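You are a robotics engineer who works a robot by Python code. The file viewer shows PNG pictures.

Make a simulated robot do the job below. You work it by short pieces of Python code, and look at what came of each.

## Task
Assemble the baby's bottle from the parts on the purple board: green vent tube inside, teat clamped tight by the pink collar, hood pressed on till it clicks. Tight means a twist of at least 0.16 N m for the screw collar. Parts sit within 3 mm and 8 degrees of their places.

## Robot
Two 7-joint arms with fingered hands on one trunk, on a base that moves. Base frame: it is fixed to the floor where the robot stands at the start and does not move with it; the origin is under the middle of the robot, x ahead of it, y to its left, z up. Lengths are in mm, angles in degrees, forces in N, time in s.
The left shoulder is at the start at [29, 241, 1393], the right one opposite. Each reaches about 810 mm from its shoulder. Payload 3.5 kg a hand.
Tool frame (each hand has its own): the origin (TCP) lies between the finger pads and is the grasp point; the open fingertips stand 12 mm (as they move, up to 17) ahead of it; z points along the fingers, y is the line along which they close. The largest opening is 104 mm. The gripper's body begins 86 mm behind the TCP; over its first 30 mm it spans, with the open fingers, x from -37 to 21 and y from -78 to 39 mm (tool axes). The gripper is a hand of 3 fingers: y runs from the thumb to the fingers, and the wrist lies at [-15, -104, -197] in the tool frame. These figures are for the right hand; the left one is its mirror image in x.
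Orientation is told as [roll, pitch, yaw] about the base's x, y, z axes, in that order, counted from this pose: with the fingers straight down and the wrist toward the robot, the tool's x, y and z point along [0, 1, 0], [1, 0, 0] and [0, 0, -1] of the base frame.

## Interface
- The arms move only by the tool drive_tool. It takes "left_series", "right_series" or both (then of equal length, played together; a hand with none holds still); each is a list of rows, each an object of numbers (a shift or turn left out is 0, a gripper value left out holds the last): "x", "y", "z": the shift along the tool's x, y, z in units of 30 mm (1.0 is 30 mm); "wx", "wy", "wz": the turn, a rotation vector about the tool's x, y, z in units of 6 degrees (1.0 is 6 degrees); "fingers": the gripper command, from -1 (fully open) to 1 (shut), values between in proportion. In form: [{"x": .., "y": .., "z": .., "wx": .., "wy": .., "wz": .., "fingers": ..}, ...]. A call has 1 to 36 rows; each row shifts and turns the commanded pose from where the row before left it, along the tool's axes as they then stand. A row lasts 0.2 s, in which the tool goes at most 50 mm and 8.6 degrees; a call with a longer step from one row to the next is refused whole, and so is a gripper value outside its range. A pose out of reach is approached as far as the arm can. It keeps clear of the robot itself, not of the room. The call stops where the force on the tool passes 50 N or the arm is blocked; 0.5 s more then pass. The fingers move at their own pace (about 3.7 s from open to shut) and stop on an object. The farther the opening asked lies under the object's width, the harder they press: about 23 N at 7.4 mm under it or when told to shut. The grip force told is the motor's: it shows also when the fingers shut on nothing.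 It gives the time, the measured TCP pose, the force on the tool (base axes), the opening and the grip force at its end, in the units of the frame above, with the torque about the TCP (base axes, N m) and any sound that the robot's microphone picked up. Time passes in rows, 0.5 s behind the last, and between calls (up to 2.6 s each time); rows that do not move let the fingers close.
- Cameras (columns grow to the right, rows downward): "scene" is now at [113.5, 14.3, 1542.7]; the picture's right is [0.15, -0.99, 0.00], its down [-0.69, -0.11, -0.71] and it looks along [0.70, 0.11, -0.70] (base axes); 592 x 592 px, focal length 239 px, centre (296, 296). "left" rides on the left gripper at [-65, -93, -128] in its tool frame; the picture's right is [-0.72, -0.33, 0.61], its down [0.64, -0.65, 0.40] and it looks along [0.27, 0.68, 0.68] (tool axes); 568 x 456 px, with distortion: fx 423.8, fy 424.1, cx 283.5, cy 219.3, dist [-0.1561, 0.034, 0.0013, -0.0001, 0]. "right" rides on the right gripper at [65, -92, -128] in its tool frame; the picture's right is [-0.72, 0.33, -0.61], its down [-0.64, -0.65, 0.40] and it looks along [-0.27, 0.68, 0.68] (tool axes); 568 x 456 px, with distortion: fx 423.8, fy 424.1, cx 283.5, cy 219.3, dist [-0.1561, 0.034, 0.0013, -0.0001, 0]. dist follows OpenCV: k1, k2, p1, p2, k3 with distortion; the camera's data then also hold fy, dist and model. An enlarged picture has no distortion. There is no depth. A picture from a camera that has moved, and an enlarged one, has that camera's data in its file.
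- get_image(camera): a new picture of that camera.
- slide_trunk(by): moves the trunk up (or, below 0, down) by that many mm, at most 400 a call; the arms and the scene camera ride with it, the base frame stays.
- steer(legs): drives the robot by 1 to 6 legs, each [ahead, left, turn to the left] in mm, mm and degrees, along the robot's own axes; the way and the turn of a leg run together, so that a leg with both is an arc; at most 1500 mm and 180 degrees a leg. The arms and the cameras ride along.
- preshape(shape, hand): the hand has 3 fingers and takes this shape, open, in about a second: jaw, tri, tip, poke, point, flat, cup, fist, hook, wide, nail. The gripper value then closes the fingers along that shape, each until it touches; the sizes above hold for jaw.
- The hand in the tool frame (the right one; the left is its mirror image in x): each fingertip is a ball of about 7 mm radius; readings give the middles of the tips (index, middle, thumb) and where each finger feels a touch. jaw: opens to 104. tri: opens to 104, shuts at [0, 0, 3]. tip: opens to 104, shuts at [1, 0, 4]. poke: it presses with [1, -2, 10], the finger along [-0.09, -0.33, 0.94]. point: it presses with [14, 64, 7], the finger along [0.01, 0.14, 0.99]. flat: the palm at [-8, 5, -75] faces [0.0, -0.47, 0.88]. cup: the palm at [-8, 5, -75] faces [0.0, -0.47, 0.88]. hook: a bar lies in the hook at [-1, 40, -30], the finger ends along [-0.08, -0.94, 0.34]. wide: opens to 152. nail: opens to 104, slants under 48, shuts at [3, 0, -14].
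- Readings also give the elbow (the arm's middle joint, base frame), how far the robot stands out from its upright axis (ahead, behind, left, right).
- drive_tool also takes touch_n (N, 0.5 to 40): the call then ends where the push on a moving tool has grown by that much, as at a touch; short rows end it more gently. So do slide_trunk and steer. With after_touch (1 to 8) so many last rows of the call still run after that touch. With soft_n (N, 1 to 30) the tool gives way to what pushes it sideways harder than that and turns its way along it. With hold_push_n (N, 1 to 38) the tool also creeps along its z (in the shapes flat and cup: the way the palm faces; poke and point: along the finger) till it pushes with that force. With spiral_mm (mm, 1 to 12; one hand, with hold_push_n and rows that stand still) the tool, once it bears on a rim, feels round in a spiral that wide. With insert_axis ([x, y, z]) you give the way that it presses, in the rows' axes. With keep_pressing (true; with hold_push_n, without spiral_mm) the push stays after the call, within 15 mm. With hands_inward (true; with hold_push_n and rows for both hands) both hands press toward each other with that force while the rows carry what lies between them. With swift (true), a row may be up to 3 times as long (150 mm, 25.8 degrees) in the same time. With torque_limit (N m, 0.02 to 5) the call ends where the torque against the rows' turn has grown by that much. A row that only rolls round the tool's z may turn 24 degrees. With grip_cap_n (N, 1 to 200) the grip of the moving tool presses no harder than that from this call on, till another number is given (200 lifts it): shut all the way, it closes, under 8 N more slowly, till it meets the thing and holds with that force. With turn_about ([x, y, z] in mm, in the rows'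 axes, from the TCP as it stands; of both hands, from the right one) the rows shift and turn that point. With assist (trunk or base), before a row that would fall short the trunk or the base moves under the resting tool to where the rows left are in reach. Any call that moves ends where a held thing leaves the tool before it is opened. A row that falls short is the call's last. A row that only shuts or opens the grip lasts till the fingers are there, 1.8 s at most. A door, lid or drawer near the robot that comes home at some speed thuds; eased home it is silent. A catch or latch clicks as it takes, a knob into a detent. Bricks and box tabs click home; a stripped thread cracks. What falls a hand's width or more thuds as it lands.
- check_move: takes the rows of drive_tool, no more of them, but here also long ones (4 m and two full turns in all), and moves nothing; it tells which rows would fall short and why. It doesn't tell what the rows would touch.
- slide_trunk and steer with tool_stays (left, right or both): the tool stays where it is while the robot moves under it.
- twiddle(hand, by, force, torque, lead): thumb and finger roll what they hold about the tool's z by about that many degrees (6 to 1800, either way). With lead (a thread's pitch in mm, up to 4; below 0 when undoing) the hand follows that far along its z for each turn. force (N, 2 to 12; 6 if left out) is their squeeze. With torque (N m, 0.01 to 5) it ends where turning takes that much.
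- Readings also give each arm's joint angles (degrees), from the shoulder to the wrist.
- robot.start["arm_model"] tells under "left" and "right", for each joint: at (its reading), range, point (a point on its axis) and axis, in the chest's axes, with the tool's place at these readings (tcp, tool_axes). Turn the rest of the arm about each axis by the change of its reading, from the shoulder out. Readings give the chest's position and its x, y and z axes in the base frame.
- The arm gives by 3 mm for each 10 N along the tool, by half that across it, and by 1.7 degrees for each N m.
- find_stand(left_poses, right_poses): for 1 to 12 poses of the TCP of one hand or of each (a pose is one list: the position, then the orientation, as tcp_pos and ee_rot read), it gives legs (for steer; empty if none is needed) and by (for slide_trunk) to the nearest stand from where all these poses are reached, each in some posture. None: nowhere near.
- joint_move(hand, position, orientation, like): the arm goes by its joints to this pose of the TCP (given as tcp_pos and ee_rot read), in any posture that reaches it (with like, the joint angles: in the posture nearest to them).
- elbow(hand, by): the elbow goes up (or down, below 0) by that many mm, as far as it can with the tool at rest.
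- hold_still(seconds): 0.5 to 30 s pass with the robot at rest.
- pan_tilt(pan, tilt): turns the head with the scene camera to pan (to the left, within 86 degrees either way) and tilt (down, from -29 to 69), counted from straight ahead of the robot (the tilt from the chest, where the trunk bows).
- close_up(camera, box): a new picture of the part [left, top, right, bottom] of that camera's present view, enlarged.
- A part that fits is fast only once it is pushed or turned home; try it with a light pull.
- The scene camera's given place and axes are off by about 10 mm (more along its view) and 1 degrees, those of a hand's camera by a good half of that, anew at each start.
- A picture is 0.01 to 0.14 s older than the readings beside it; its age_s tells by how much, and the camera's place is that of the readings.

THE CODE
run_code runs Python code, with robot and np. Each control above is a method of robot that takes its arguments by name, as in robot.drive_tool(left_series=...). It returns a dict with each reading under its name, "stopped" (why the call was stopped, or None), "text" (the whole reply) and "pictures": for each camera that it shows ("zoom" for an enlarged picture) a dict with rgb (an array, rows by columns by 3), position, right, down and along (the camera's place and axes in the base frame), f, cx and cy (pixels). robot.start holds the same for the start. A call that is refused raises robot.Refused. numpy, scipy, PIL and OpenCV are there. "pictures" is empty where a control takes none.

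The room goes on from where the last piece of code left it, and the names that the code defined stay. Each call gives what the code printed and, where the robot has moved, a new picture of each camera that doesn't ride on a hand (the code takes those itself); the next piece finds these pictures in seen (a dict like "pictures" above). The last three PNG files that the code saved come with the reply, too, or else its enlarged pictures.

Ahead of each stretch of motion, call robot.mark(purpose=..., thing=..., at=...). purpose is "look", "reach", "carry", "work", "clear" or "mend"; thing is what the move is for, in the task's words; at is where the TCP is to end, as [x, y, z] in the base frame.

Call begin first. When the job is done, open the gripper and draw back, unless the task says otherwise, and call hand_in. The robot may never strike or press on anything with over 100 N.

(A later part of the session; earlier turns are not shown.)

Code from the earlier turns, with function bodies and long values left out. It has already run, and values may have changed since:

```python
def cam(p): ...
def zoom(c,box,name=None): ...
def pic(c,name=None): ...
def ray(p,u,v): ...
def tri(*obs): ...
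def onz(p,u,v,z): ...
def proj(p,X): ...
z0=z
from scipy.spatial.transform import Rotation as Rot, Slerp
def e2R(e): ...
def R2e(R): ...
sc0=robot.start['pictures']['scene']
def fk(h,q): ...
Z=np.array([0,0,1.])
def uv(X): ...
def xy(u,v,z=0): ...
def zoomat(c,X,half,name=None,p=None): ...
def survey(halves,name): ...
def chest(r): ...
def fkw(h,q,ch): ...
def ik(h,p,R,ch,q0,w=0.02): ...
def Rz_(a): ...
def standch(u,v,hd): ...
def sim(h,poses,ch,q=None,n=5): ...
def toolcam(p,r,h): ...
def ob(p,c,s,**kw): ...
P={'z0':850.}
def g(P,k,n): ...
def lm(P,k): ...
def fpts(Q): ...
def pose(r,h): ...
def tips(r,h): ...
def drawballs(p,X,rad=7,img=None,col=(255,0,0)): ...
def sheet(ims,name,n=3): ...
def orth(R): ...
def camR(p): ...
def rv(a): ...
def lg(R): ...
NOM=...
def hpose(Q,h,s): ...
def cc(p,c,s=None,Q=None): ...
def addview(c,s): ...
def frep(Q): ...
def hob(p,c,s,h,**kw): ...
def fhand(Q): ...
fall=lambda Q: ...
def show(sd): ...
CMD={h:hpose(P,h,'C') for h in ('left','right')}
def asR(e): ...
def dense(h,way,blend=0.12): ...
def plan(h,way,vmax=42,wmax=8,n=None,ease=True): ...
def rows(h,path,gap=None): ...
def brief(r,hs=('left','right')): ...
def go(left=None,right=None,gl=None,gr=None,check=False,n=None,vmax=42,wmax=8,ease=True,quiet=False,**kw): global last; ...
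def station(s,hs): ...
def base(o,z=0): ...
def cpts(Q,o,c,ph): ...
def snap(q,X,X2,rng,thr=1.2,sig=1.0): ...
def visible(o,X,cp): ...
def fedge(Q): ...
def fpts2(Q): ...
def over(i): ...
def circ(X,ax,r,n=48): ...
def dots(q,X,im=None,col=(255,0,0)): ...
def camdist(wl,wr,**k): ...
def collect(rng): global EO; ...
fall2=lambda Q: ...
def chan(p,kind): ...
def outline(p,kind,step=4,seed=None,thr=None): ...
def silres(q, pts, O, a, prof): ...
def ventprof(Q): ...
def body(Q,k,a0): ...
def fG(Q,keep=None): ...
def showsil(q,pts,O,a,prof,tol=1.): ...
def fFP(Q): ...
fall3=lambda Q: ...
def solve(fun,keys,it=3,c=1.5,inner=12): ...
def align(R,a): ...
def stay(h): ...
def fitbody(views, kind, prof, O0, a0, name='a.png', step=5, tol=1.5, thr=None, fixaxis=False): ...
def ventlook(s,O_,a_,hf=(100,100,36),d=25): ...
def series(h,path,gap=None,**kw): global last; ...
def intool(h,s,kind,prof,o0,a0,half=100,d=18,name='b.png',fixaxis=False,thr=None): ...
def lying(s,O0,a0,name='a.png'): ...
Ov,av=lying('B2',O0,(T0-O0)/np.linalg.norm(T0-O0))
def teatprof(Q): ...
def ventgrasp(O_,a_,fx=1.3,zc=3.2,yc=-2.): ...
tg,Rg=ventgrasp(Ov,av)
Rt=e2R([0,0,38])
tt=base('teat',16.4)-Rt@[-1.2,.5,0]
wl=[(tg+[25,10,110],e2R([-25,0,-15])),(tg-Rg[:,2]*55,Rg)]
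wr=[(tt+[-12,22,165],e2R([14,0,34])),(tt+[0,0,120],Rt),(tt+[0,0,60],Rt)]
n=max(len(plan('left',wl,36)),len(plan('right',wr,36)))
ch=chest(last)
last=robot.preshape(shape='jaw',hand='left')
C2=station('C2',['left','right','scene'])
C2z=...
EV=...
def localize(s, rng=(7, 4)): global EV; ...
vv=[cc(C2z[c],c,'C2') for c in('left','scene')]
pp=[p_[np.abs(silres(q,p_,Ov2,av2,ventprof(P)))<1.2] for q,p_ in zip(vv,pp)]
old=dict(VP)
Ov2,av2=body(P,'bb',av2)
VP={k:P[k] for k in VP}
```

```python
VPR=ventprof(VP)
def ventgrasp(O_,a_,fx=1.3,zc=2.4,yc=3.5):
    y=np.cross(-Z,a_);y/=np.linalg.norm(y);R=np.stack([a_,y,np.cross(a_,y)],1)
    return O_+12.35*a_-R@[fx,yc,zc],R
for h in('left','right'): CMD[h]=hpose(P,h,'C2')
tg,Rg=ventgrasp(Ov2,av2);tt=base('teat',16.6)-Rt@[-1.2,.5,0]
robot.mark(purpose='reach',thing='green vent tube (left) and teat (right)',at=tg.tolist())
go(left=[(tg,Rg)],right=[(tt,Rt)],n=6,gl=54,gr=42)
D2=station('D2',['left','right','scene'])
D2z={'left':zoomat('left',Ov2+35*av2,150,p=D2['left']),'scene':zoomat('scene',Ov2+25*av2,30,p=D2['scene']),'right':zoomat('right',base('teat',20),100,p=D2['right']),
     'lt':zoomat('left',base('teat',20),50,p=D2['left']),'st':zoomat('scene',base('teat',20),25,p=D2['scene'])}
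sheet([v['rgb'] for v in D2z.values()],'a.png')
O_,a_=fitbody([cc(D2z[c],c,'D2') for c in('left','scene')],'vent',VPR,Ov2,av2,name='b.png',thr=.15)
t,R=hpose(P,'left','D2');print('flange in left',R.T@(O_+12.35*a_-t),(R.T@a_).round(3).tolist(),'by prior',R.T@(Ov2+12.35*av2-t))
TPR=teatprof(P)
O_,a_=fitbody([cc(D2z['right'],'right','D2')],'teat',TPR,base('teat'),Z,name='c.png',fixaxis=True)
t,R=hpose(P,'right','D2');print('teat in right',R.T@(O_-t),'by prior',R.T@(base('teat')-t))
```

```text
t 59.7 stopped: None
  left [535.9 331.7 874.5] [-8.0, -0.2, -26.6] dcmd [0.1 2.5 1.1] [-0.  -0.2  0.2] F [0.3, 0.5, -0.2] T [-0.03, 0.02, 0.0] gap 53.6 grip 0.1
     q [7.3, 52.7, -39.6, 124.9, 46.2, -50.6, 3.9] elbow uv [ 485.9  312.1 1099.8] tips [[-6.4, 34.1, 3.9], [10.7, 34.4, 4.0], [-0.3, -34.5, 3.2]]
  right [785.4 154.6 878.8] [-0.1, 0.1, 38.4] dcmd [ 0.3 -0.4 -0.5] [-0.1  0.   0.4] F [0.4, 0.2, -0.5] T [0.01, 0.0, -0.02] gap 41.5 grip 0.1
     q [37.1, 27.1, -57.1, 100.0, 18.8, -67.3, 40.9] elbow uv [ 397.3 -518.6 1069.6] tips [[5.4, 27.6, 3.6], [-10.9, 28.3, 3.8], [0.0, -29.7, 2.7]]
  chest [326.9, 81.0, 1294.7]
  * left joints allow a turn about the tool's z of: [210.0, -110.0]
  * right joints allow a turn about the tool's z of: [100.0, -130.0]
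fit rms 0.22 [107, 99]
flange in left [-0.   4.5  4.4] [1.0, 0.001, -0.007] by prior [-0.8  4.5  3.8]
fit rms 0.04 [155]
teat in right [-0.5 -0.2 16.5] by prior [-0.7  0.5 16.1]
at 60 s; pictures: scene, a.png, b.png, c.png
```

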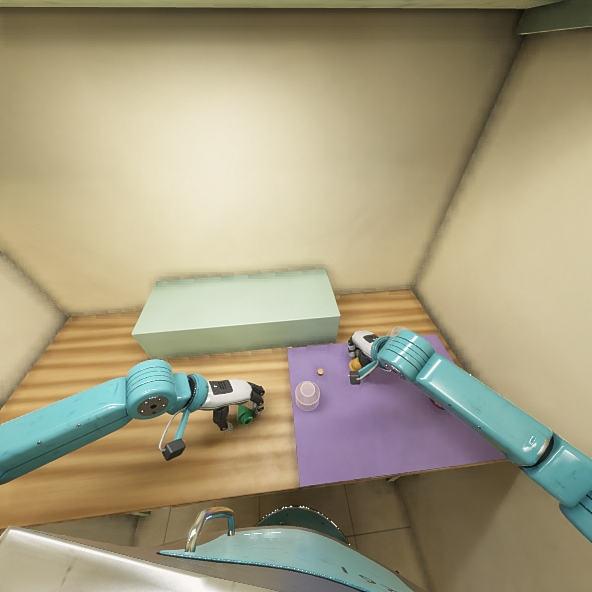

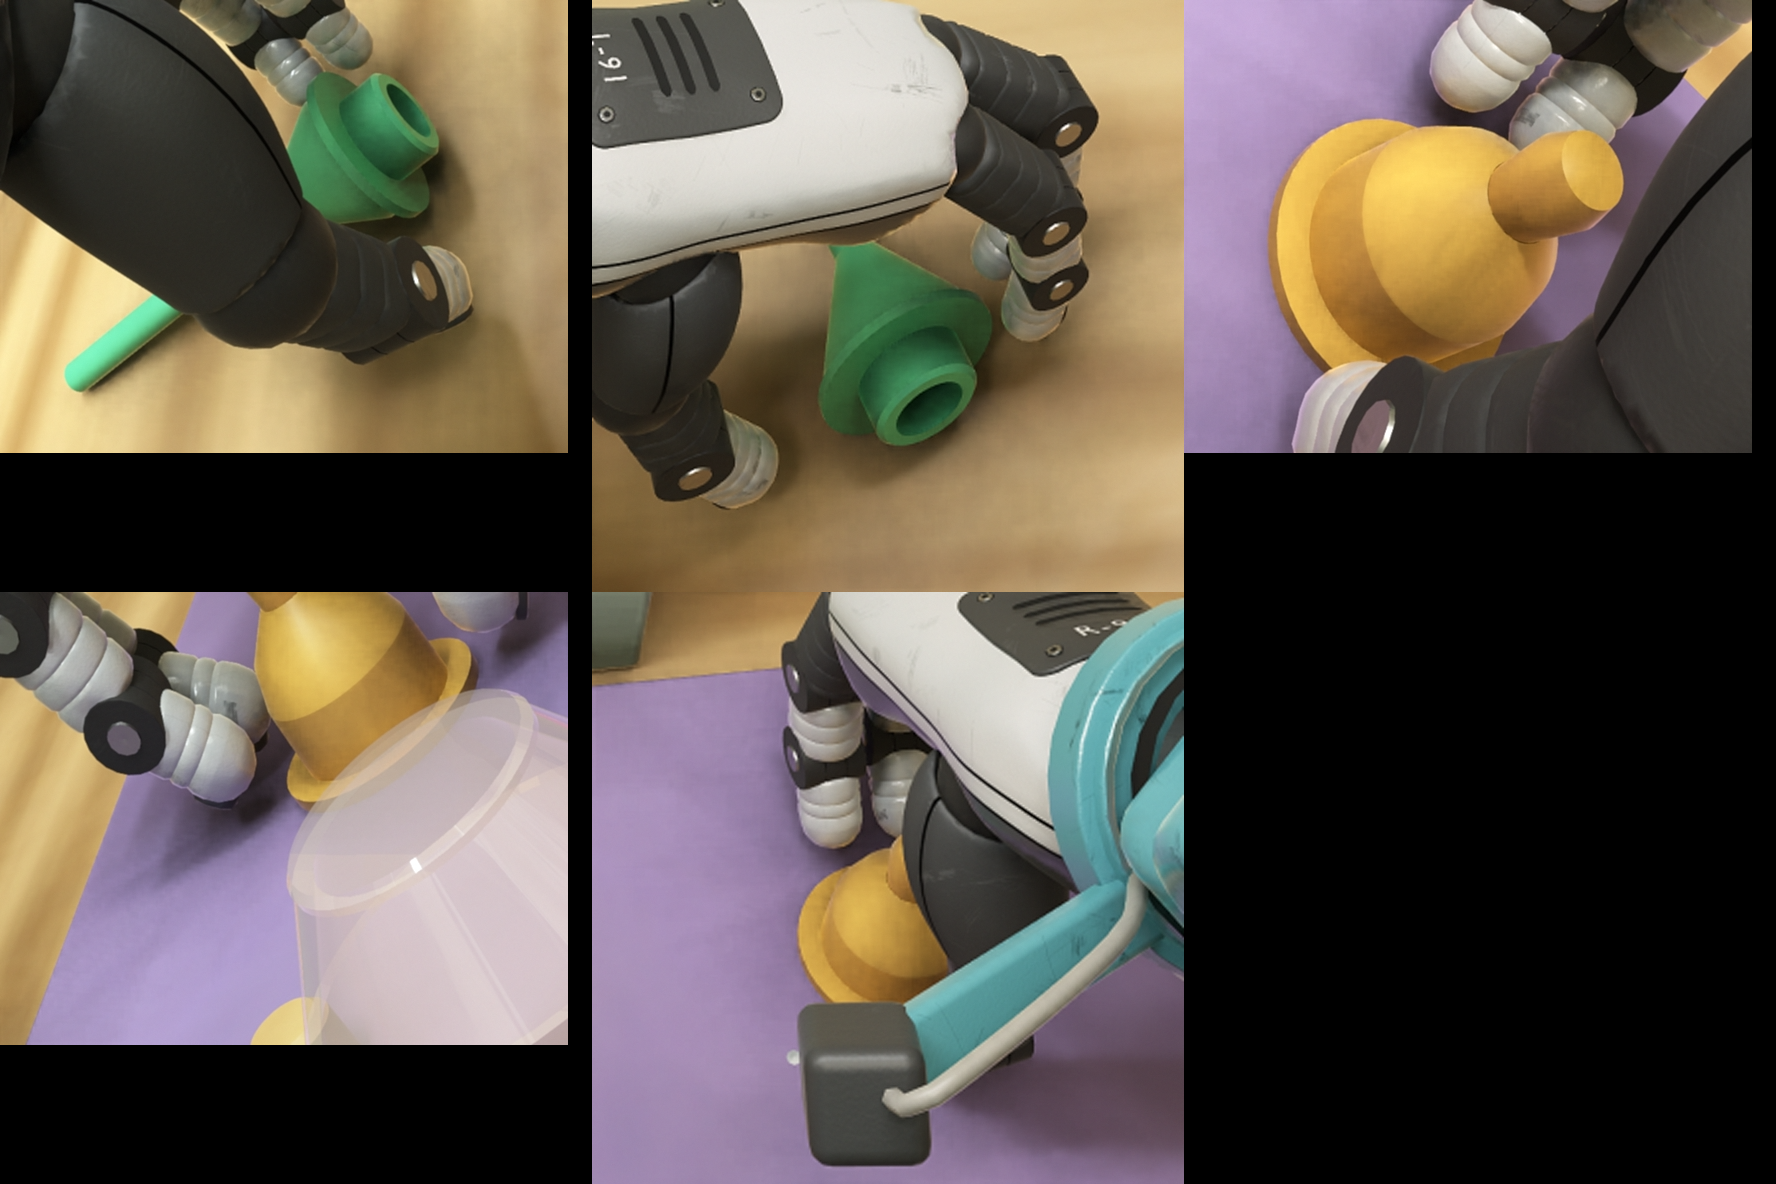

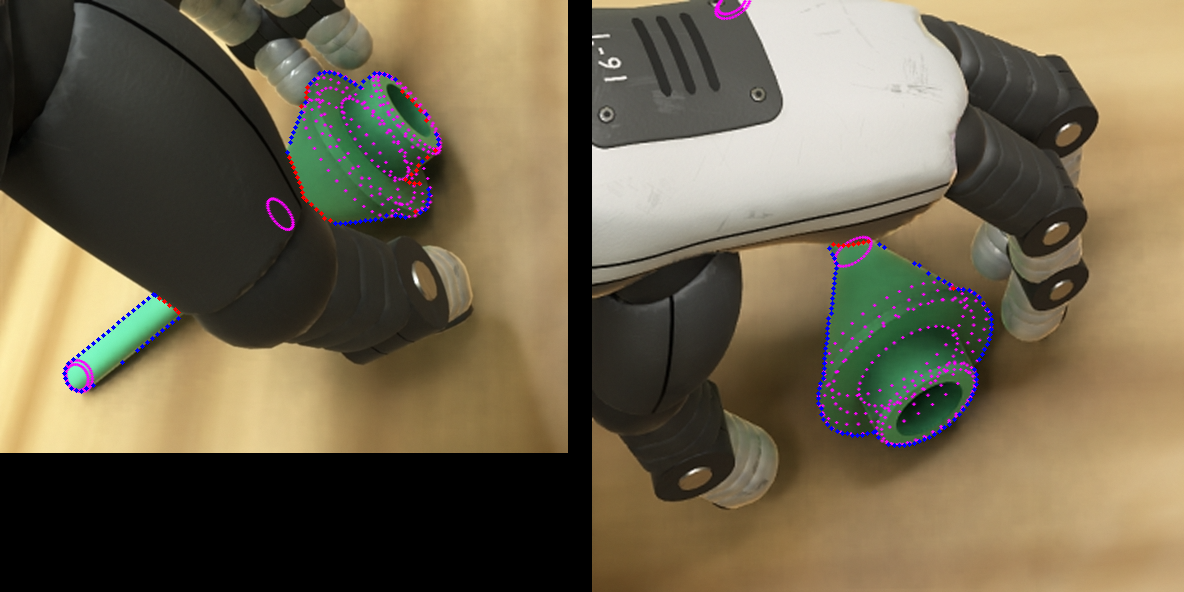

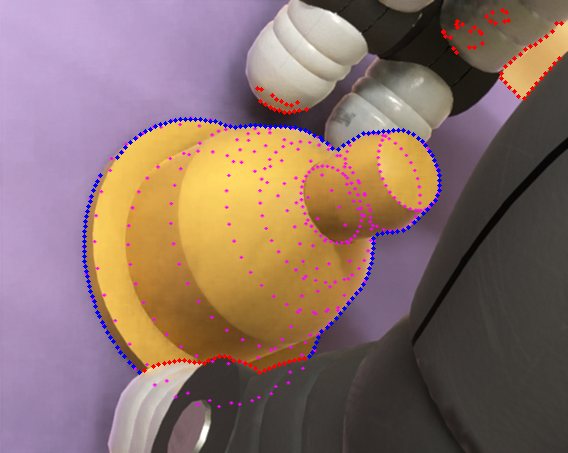

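```python
def both(pl,pr,gl=None,gr=None,**kw):
    global last
    n=max(len(pl),len(pr));pl=pl+[pl[-1]]*(n-len(pl));pr=pr+[pr[-1]]*(n-len(pr))
    last=r=robot.drive_tool(left_series=rows('left',pl,gl),right_series=rows('right',pr,gr),**kw);CMD['left']=pl[-1];CMD['right']=pr[-1];brief(r)
    if r['stopped']:
        for h in CMD: CMD[h]=pose(r,h)
    return r
for h in('left','right'): CMD[h]=hpose(P,h,'D2')
(t,R),(t2,R2)=CMD['left'],CMD['right']
both([(t+R@[-1.7,.5,1.8],R)]*10,[(t2+R2@[.3,-.4,.4],R2)],gl=0,gr=0,grip_cap_n=7.5)
E2=station('E2',['left','right','scene'])
E2z={'left':zoomat('left',Ov2+35*av2,150,p=E2['left']),'scene':zoomat('scene',Ov2+25*av2,30,p=E2['scene']),'right':zoomat('right',base('teat',20),100,p=E2['right']),
     'lt':zoomat('left',base('teat',20),50,p=E2['left'])}
sheet([v['rgb'] for v in E2z.values()],'a.png',2)
O_,a_=fitbody([cc(E2z[c],c,'E2') for c in('left','scene')],'vent',VPR,Ov2,av2,name=None,thr=.15)
t,R=hpose(P,'left','E2');print('flange in left',R.T@(O_+12.35*a_-t),(R.T@a_).round(3).tolist());ovL,avL=R.T@(O_-t),R.T@a_
O_,a_=fitbody([cc(E2z['right'],'right','E2')],'teat',TPR,base('teat'),Z,name=None)
t,R=hpose(P,'right','E2');otR,atR=R.T@(O_-t),R.T@a_;print('teat in right',otR,atR.round(3).tolist())
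```

```text
t 61.8 stopped: None
  left [536.  328.9 873.8] [-8.0, -0.2, -26.6] dcmd [ 0.5 -0.8  0.8] [0. 0. 0.] F [0.6, 0.7, -0.2] T [0.03, -0.01, 0.01] gap 25.5 grip 5.9
     q [7.1, 52.3, -39.8, 124.9, 45.6, -50.7, 4.1] elbow uv [ 486.2  309.2 1096.1] tips [[-6.5, 11.9, 2.7], [10.7, 20.0, 4.1], [0.3, -21.7, 1.8]]
  right [784.7 153.7 880.3] [0.0, 0.1, 38.3] dcmd [-0.2 -0.9  1.9] [ 0.1  0.1 -0.1] F [0.0, -0.5, 1.0] T [0.01, 0.01, -0.01] gap 22.2 grip 4.7
     q [37.0, 27.2, -57.1, 100.3, 18.7, -67.4, 41.0] elbow uv [ 400.4 -518.4 1066.8] tips [[6.0, 19.1, 3.5], [-11.6, 18.0, 3.9], [0.0, -21.0, 2.3]]
  chest [326.8, 81.0, 1294.7]
  * left_mean force: [0.21, -0.14, -0.06]
  * left_touch: [[-5.0, 6.6, 2.7], [9.5, 14.3, 4.1], [-0.4, -16.2, 2.0]]
  * right_mean force: [-0.06, 0.11, 0.21]
  * right_touch: [[4.3, 13.9, 4.1], [-7.5, 13.0, 3.6], [-1.1, -15.6, 2.7]]
  * left joints allow a turn about the tool's z of: [210.0, -110.0]
  * right joints allow a turn about the tool's z of: [100.0, -130.0]
fit rms 0.19 [97, 68]
flange in left [ 5.1 -4.2  1.2] [0.99, 0.144, 0.003]
fit rms 0.04 [143]
teat in right [-1.1 -1.3 16.7] [0.001, -0.002, -1.0]
at 62 s; pictures: scene, a.png
```

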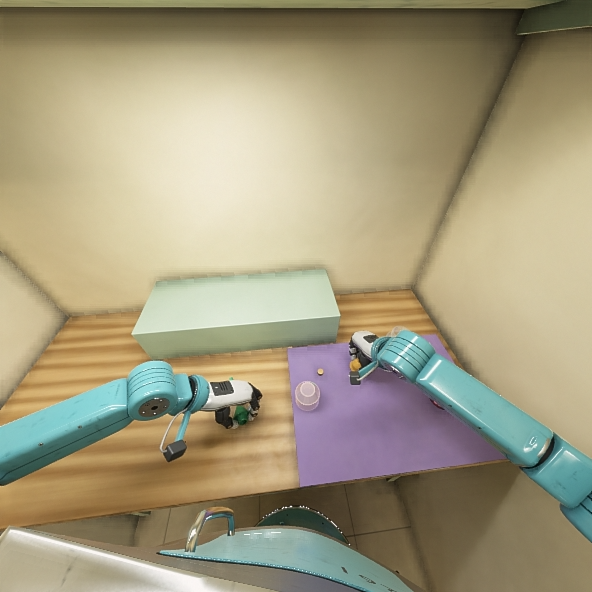

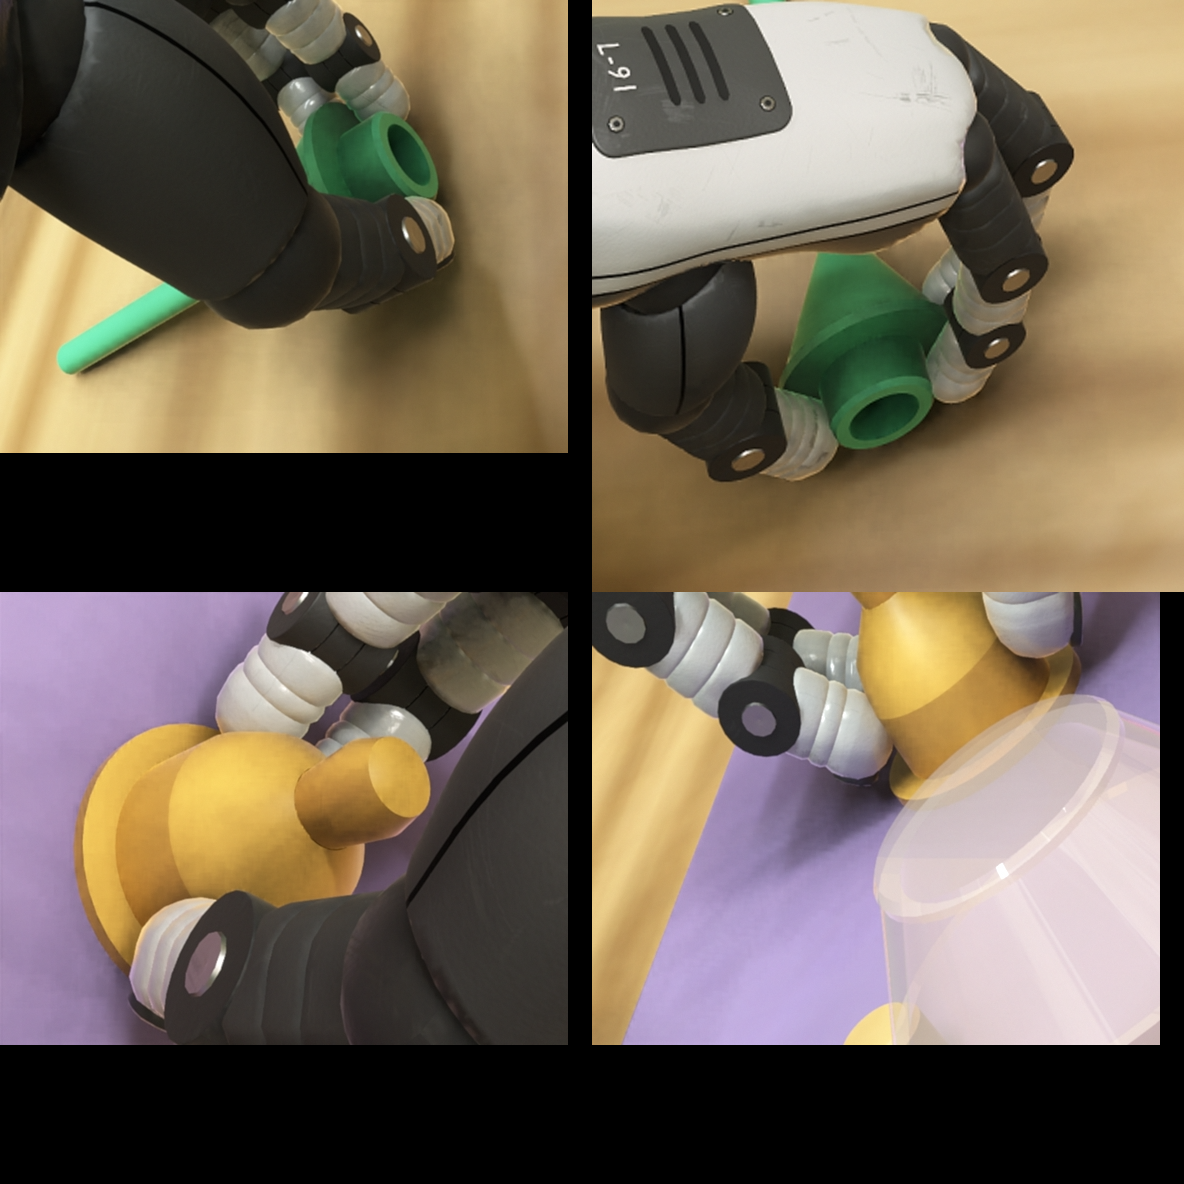

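```python
qa=cc(sc0,'scene','A');print('wall',uv(onz(qa,352,402,0)),uv(onz(qa,470,580,0)),'table edge',uv(onz(cc(z0,'scene','A'),580,293,850.5)))
ch=chest(last)
t2=CMD['right'][0];print(uv(t2))
wr=[(t2+[0,0,35],None),(xy(665,-345,955),e2R([0,0,30])),(xy(615,-420,985),e2R([0,0,15]))]
qr=sim('right',[(str(i),w[0],CMD['right'][1] if w[1] is None else w[1]) for i,w in enumerate(wr)]+[('over',base('bot',175),[0,0,15]),('on',base('bot',148),[0,0,15]),('col',base('col',14),[0,0,0])],ch)
def upright(a_tool,R,up=False):
    a=R@a_tool;b=Z if up else -Z;v=np.cross(a,b);s_=np.linalg.norm(v)
    return Rot.from_rotvec(v/max(s_,1e-9)*np.arctan2(s_,a@b)).as_matrix()@R
Rp=upright(avL,e2R([-90,0,30]));print(R2e(Rp))
t=CMD['left'][0]
over_=base('bot',129.4+125.6+15)-Rp@ovL
ql=sim('left',[('up',t+[0,0,40],CMD['left'][1]),('mid',xy(660,-200,1110),e2R([-65,0,12])),('over',over_,Rp),('in',over_-[0,0,110],Rp)],ch)
```

```text
wall [ 501.4 -639.8    0. ] [-311.  -641.2    0. ] table edge [ 497.6 -617.   850.5]
[ 727.6 -332.5  878.4]
right 0 err 0.0 [ 39.  28. -56. 105.  21. -73.  41.] elb [ 406. -524. 1077.] wr [ 624. -352. 1111.]
right 1 err 0.0 [ 35.  34. -53. 124.  17. -88.  52.] elb [ 375. -546. 1076.] wr [ 560. -350. 1152.]
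right 2 err 0.0 [ 28.  46. -43. 137.  20. -96.  63.] elb [ 325. -588. 1099.] wr [ 512. -397. 1182.]
right over err 0.0 [ 48.  31. -44. 114.  25. -98.  53.] elb [ 428. -550. 1116.] wr [ 628. -395. 1235.]
right on err 0.0 [ 45.  32. -45. 113.  23. -94.  54.] elb [ 418. -549. 1107.] wr [ 628. -395. 1208.]
right col err 0.0 [ 18.  49. -42. 116.  10. -77.  71.] elb [ 285. -589. 1092.] wr [ 533. -460. 1074.]
[-89.8   8.3  30. ]
left up err 0.0 [  9.  55. -37. 131.  48. -56.   8.] elb [ 495.  320. 1109.] wr [ 616.   68. 1106.]
left mid err 0.0 [ 15.  28. -23. 133.  54. -57.  61.] elb [ 506.  209. 1033.] wr [ 639.   12. 1180.]
left over err 0.0 [ 20. -17. -29.  94.  19. -34.  73.] elb [ 466.  -24. 1028.] wr [ 651. -210. 1125.]
left in err 0.0 [ 21.  -8. -38.  77.  31. -12.  70.] elb [ 484.   14. 1018.] wr [ 651. -210. 1015.]
at 62 s; pictures: none, as the robot has not moved
```

```python
robot.mark(purpose='carry',thing='green vent tube (left) and teat (right)',at=over_.tolist())
go(left=[(t+[0,0,35],None)],right=[(t2+[0,0,35],None)],n=4,grip_cap_n=9)
F2=station('F2',['left','right','scene'])
tl,Rl=hpose(P,'left','F2');O_,a_=tl+Rl@ovL,Rl@avL
F2z={'left':zoomat('left',O_+35*a_,150,p=F2['left']),'scene':zoomat('scene',O_+25*a_,32,p=F2['scene'])}
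O_,a_=fitbody([cc(F2z[c],c,'F2') for c in('left','scene')],'vent',VPR,O_,a_,name='a.png',thr=.15)
print('flange in left',Rl.T@(O_+12.35*a_-tl),(Rl.T@a_).round(3).tolist());ovL,avL=Rl.T@(O_-tl),Rl.T@a_
otR,atR=intool('right','F2','teat',TPR,otR,atR,d=20)
if not last['stopped']:
    last=robot.elbow(hand='right',by=-55);brief(last)
```

```text
t 63.1 stopped: None
  left [536.7 327.3 908.3] [-8.0, -0.3, -26.5] dcmd [ 1.2 -2.4  0.3] [-0.  -0.1  0.1] F [0.6, -0.4, -0.9] T [0.03, 0.03, 0.01] gap 23.3 grip 6.1
     q [9.0, 54.3, -37.8, 130.6, 47.3, -55.3, 7.8] elbow uv [ 494.1  320.6 1106.1] tips [[-6.5, 11.9, 2.7], [10.6, 19.0, 3.6], [-0.7, -22.6, 2.7]]
  right [785.1 155.4 915. ] [-0.1, 0.1, 38.4] dcmd [0.2 0.8 1.6] [ 0. -0.  0.] F [0.3, -0.1, 0.5] T [0.0, 0.04, 0.01] gap 22.4 grip 6.4
     q [39.4, 27.6, -55.5, 104.5, 21.3, -72.9, 40.7] elbow uv [ 407.6 -523.  1075.3] tips [[5.4, 18.1, 3.4], [-10.7, 18.4, 4.1], [0.2, -19.7, 2.7]]
  chest [326.9, 81.0, 1294.7]
  * left_touch: [[-4.9, 7.1, 2.6], [10.1, 14.2, 4.4], [0.8, -16.5, 2.9]]
  * right_touch: [[5.0, 14.4, 4.8], [-7.9, 13.4, 4.2], [-2.2, -14.6, 3.2]]
  * left joints allow a turn about the tool's z of: [220.0, -100.0]
  * right joints allow a turn about the tool's z of: [80.0, -140.0]
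fit rms 0.20 [94, 72]
flange in left [ 3.9 -5.9  0. ] [0.985, 0.162, 0.058]
fit rms 0.48 [155]
in right tool [ 19.2 -33.8 -14.3] [-0.359, 0.732, -0.579]
t 64.2 stopped: None
  left [536.7 327.  908.1] [-8.1, -0.3, -26.5] dcmd [ 1.2 -2.7  0.1] [-0.1 -0.   0.1] F [-1.1, 0.2, 0.1] T [0.0, 0.01, -0.06] gap 23.3 grip 6.4
     q [8.9, 54.3, -37.8, 130.6, 47.4, -55.2, 7.7] elbow uv [ 494.1  320.6 1106.1] tips [[-5.6, 11.3, 2.1], [10.6, 19.0, 3.6], [-1.5, -21.0, 1.9]]
  right [785.8 156.  913.9] [-0.1, 0.1, 38.4] dcmd [0.9 1.4 0.5] [ 0. -0.  0.] F [1.0, 0.5, -0.4] T [-0.02, 0.01, -0.01] gap 24.0 grip 6.2
     q [26.2, 15.6, -36.0, 104.5, 12.9, -78.3, 22.6] elbow uv [ 382.5 -462.1 1033. ] tips [[5.4, 18.1, 3.4], [-10.7, 18.4, 4.1], [0.2, -19.7, 2.7]]
  chest [327.0, 80.8, 1294.6]
  * left_touch: [[-5.6, 7.7, 2.4], [9.2, 14.1, 4.7], [-0.7, -15.6, 3.1]]
  * right_touch: [[4.2, 13.2, 4.2], [-8.3, 14.3, 4.0], [-1.1, -14.5, 3.2]]
at 64 s; pictures: scene, a.png, b.png
```

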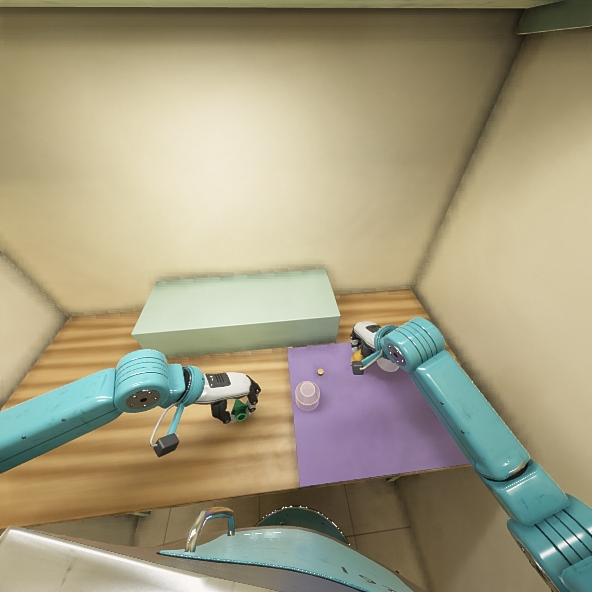

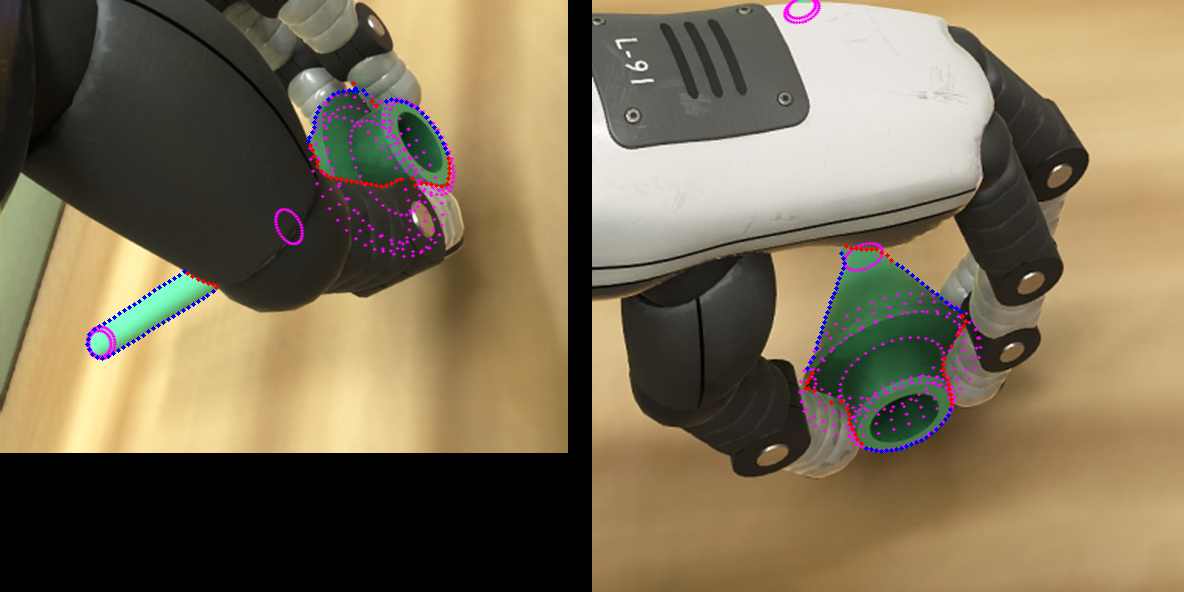

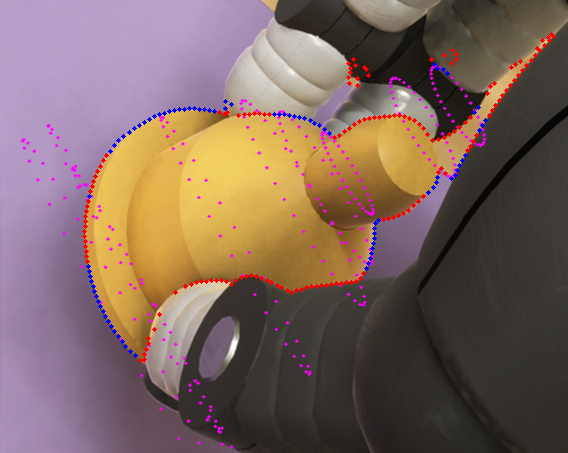

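```python
def fitbody(views,kind,prof,O0,a0,name='a.png',step=4,thr=None,fixaxis=False,t0=4):
    pts=[outline(q,kind,step,thr=thr) for q in views];a0=np.array(a0,float);O0=np.array(O0,float);best=None
    ks=[f'bb{i}' for i in range(3 if fixaxis else 5)]
    for sched in (((t0,.8),(1.5,.4),(.8,.25)),((1.5,.4),(1.,.3),(.8,.25)),((10,1.5),(3,.6),(1.,.25))):
        for i in range(5): P[f'bb{i}']=float(O0[i]) if i<3 else 0.
        try:
            for t_,c_ in sched:
                O_,a_=body(P,'bb',a0);use=[p_[np.abs(silres(q,p_,O_,a_,prof))<t_] for q,p_ in zip(views,pts)]
                f=lambda Q:np.r_[np.concatenate([silres(q,p_,*body(Q,'bb',a0),prof) for q,p_ in zip(views,use)]),(g(Q,'bb',5)-np.r_[O0,0,0])*.08]
                solve(f,ks,it=4,c=c_)
            O_,a_=body(P,'bb',a0);r=np.concatenate([silres(q,p_,O_,a_,prof) for q,p_ in zip(views,pts)]);sc=np.exp(-(r/.35)**2).sum()
            if best is None or sc>best[0]: best=(sc,O_,a_,np.std(r[np.abs(r)<.8]),len(r))
        except Exception as e: print('fit failed',e)
    for i in range(5): del P[f'bb{i}']
    sc,O_,a_,rms,n=best;print('fit score %.0f of %d rms %.2f'%(sc,n,rms))
    if name: sheet([showsil(q,p_,O_,a_,prof,.5) for q,p_ in zip(views,pts)],name)
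    return O_,a_
otR,atR=intool('right','G2','teat',TPR,[-1.1,-1.3,16.7],[0,0,-1],d=20,name=None)
print(rows('right',[CMD['right']]))
Rp=upright(avL,e2R([-90,0,30]));over_=base('bot',129.4+125.6+16)-Rp@ovL
t=CMD['left'][0]
wl=[(xy(640,-85,1030),e2R([-40,3,-8])),(xy(690,-290,1122),e2R([-80,8,22])),(over_,Rp)]
wr=[(xy(665,-345,955),e2R([0,0,30])),(xy(615,-420,985),e2R([0,0,15]))]
pl=plan('left',wl,vmax=38);pr=plan('right',wr,vmax=24)
for i,(p,R) in enumerate(pl):
    q,S=pr[min(i,len(pr)-1)]
    print('tip',uv(p+R@(ovL+125.6*avL)).round(),'lwrist',uv(p+R@[15,-104,-197]).round(),'lcam',uv(p+R@NOM['left'][0]).round(),'rcam',uv(q+S@NOM['right'][0]).round(),'rtcp',uv(q).round())
ch=chest(last);sim('right',[(str(i),*w) for i,w in enumerate(wr)]+[('over',base('bot',175),[0,0,15]),('on',base('bot',148),[0,0,15]),('col',base('col',14),[0,0,0])],ch)
pr2=pr+[pr[-1]]*(len(pl)-len(pr))
print(robot.check_move(left_series=rows('left',pl),right_series=rows('right',pr2))['text'])
```

```text
fit score 166 of 313 rms 0.14
in right tool [-0.6 -1.5 16.3] [-0.007, 0.025, -1.0]
[{'x': 0.0, 'y': 0.0, 'z': 0.0, 'wx': 0.0, 'wy': 0.0, 'wz': 0.0}]
tip [732.  -4. 891.] lwrist [ 623.   69. 1110.] lcam [ 549.   14. 1057.] rcam [ 625. -272. 1049.] rtcp [ 718. -334.  919.]
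tip [729.  -7. 902.] lwrist [ 633.   71. 1125.] lcam [ 559.   10. 1081.] rcam [ 612. -272. 1059.] rtcp [ 703. -337.  930.]
tip [724. -12. 914.] lwrist [ 645.   74. 1141.] lcam [ 570.    6. 1108.] rcam [ 596. -272. 1071.] rtcp [ 685. -341.  942.]
tip [717. -18. 927.] lwrist [ 654.   77. 1155.] lcam [ 582.    2. 1134.] rcam [ 581. -272. 1083.] rtcp [ 666. -345.  954.]
tip [709. -25. 941.] lwrist [ 662.   80. 1169.] lcam [ 594.   -0. 1159.] rcam [ 573. -283. 1090.] rtcp [ 654. -361.  961.]
tip [703. -42. 952.] lwrist [ 666.   75. 1176.] lcam [ 604.  -10. 1177.] rcam [ 567. -296. 1097.] rtcp [ 643. -379.  968.]
tip [701. -74. 958.] lwrist [ 667.   58. 1173.] lcam [ 612.  -31. 1185.] rcam [ 560. -309. 1105.] rtcp [ 631. -396.  976.]
tip [ 698. -108.  964.] lwrist [ 665.   40. 1169.] lcam [ 619.  -53. 1192.] rcam [ 555. -321. 1110.] rtcp [ 621. -411.  981.]
tip [ 696. -143.  971.] lwrist [ 662.   18. 1166.] lcam [ 625.  -75. 1199.] rcam [ 552. -327. 1114.] rtcp [ 615. -420.  985.]
tip [ 694. -180.  980.] lwrist [ 657.   -5. 1162.] lcam [ 630.  -98. 1205.] rcam [ 552. -327. 1114.] rtcp [ 615. -420.  985.]
tip [ 692. -217.  989.] lwrist [ 651.  -31. 1159.] lcam [ 634. -122. 1211.] rcam [ 552. -327. 1114.] rtcp [ 615. -420.  985.]
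tip [ 690. -256. 1000.] lwrist [ 643.  -59. 1157.] lcam [ 637. -146. 1217.] rcam [ 552. -327. 1114.] rtcp [ 615. -420.  985.]
tip [ 695. -294. 1007.] lwrist [ 641.  -92. 1153.] lcam [ 643. -176. 1218.] rcam [ 552. -327. 1114.] rtcp [ 615. -420.  985.]
tip [ 706. -331. 1007.] lwrist [ 645. -127. 1149.] lcam [ 651. -209. 1216.] rcam [ 552. -327. 1114.] rtcp [ 615. -420.  985.]
tip [ 716. -368. 1007.] lwrist [ 649. -163. 1144.] lcam [ 659. -242. 1213.] rcam [ 552. -327. 1114.] rtcp [ 615. -420.  985.]
tip [ 726. -399. 1008.] lwrist [ 652. -194. 1140.] lcam [ 665. -271. 1211.] rcam [ 552. -327. 1114.] rtcp [ 615. -420.  985.]
tip [ 731. -418. 1008.] lwrist [ 654. -212. 1138.] lcam [ 669. -288. 1210.] rcam [ 552. -327. 1114.] rtcp [ 615. -420.  985.]
right 0 err 0.0 [ 19.  19. -33. 124.   8. -93.  31.] elb [ 344. -470. 1020.] wr [ 560. -350. 1152.]
right 1 err 0.0 [  13.   26.  -22.  137.    7. -102.   38.] elb [ 304. -497. 1024.] wr [ 512. -397. 1182.]
right over err 0.0 [  37.   16.  -25.  114.   10. -105.   33.] elb [ 426. -477. 1060.] wr [ 628. -395. 1235.]
right on err 0.0 [  33.   16.  -26.  113.    8. -100.   34.] elb [ 411. -476. 1051.] wr [ 628. -395. 1208.]
right col err 0.0 [  3.  28. -15. 116.   1. -80.  45.] elb [ 260. -497. 1022.] wr [ 533. -460. 1074.]
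every row is in reach
left fingertips at the last pose, as now bent (base frame): [[855.0, 90.0, 1126.0], [860.0, 93.0, 1108.0], [827.0, 75.0, 1127.0]]
right fingertips at the last pose, as now bent (base frame): [[760.0, 29.0, 982.0], [765.0, 12.0, 982.0], [725.0, 13.0, 983.0]]
at 64 s; pictures: scene, 305_zoom.png
```

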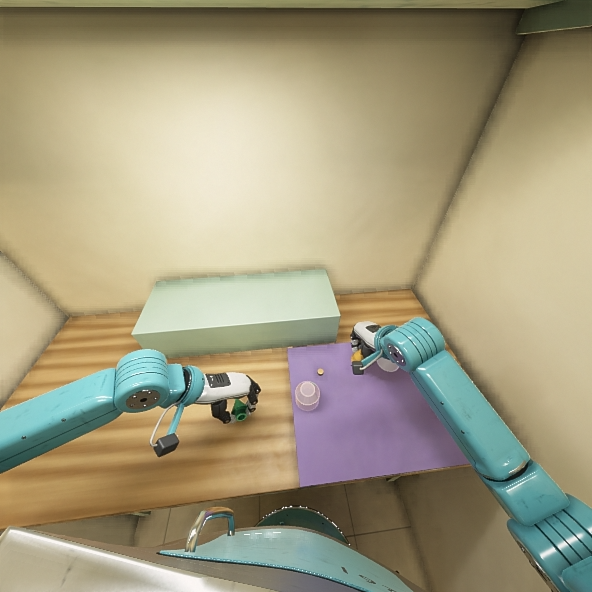

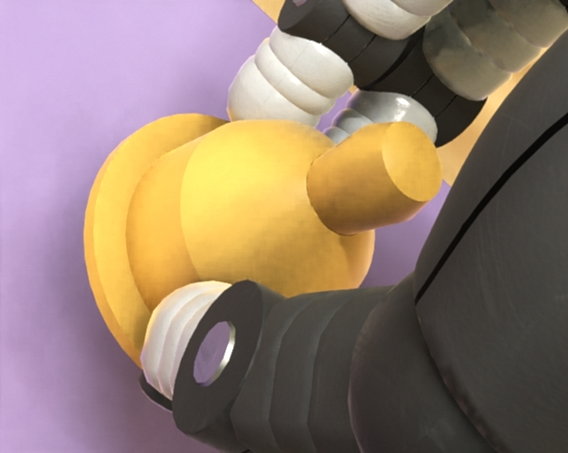

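```python
robot.mark(purpose='carry',thing='green vent tube',at=(over_-[0,0,112]).tolist())
both(pl,pr)
def heldvent(s,hf=(150,150,55),d=60):
    global ovL,avL
    S_=station(s,['left','right','scene']);tl,Rl=hpose(P,'left',s);O_,a_=tl+Rl@ovL,Rl@avL
    zz={c:zoomat(c,O_+d*a_,h_,p=S_[c]) for c,h_ in zip(('left','right','scene'),hf)}
    sheet([v['rgb'] for v in zz.values()]+[S_['left']['rgb'],S_['right']['rgb']],'a.png')
    O_,a_=fitbody([cc(zz[c],c,s) for c in zz],'vent',VPR,O_,a_,name='b.png',thr=.17,t0=6)
    ovL,avL=Rl.T@(O_-tl),Rl.T@a_
    print('flange in left',ovL+12.35*avL,avL.round(3).tolist(),'| world axis',a_.round(3).tolist(),'flange underside - rim',O_+13.6*a_-base('bot',129.4),'tip - rim',O_+125.6*a_-base('bot',129.4))
    return S_,zz,O_,a_
H2,H2z,O_,a_=heldvent('H2',d=80)
```

```text
t 68.3 stopped: None
  left [ 842.2   87.1 1123.3] [-86.7, 9.3, 30.1] dcmd [-1.3 -3.7 -0.9] [-0.  -0.1 -0.2] F [0.7, -0.1, -1.0] T [-0.01, -0.04, 0.01] gap 22.1 grip 6.5
     q [31.4, -4.2, -44.4, 94.3, 7.4, -34.9, 105.0] elbow uv [ 534.2   19.7 1038. ] tips [[-5.4, 12.0, 4.4], [11.3, 18.2, 3.9], [-0.7, -21.2, 1.3]]
  right [745.9  20.  984.6] [0.1, -0.2, 15.0] dcmd [ 1.4  2.2 -0.4] [ 0.1 -0.2  0. ] F [0.9, 0.4, -0.5] T [0.03, -0.01, -0.03] gap 23.8 grip 7.4
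     q [12.6, 25.3, -22.1, 136.2, 7.0, -101.8, 37.7] elbow uv [ 302.5 -496.  1024.1] tips [[5.4, 18.1, 3.4], [-10.7, 18.4, 4.1], [0.2, -19.7, 2.7]]
  chest [326.8, 81.1, 1294.6]
  * left_touch: [[-3.8, 9.2, 2.5], [9.0, 14.7, 4.5], [-0.1, -16.4, 3.5]]
  * right_touch: [[5.3, 15.0, 4.0], [-7.9, 13.9, 3.8], [-1.3, -14.8, 3.0]]
  * left joints allow a turn about the tool's z of: [110.0, -50.0]
  * right joints allow a turn about the tool's z of: [40.0, -160.0]
fit score 174 of 607 rms 0.31
flange in left [ 4.4 -4.4  2. ] [0.98, 0.189, 0.058] | world axis [0.025, 0.013, -1.0] flange underside - rim [  1.   -4.6 126.2] tip - rim [ 3.7 -3.1 14.2]
at 68 s; pictures: scene, a.png, b.png
```

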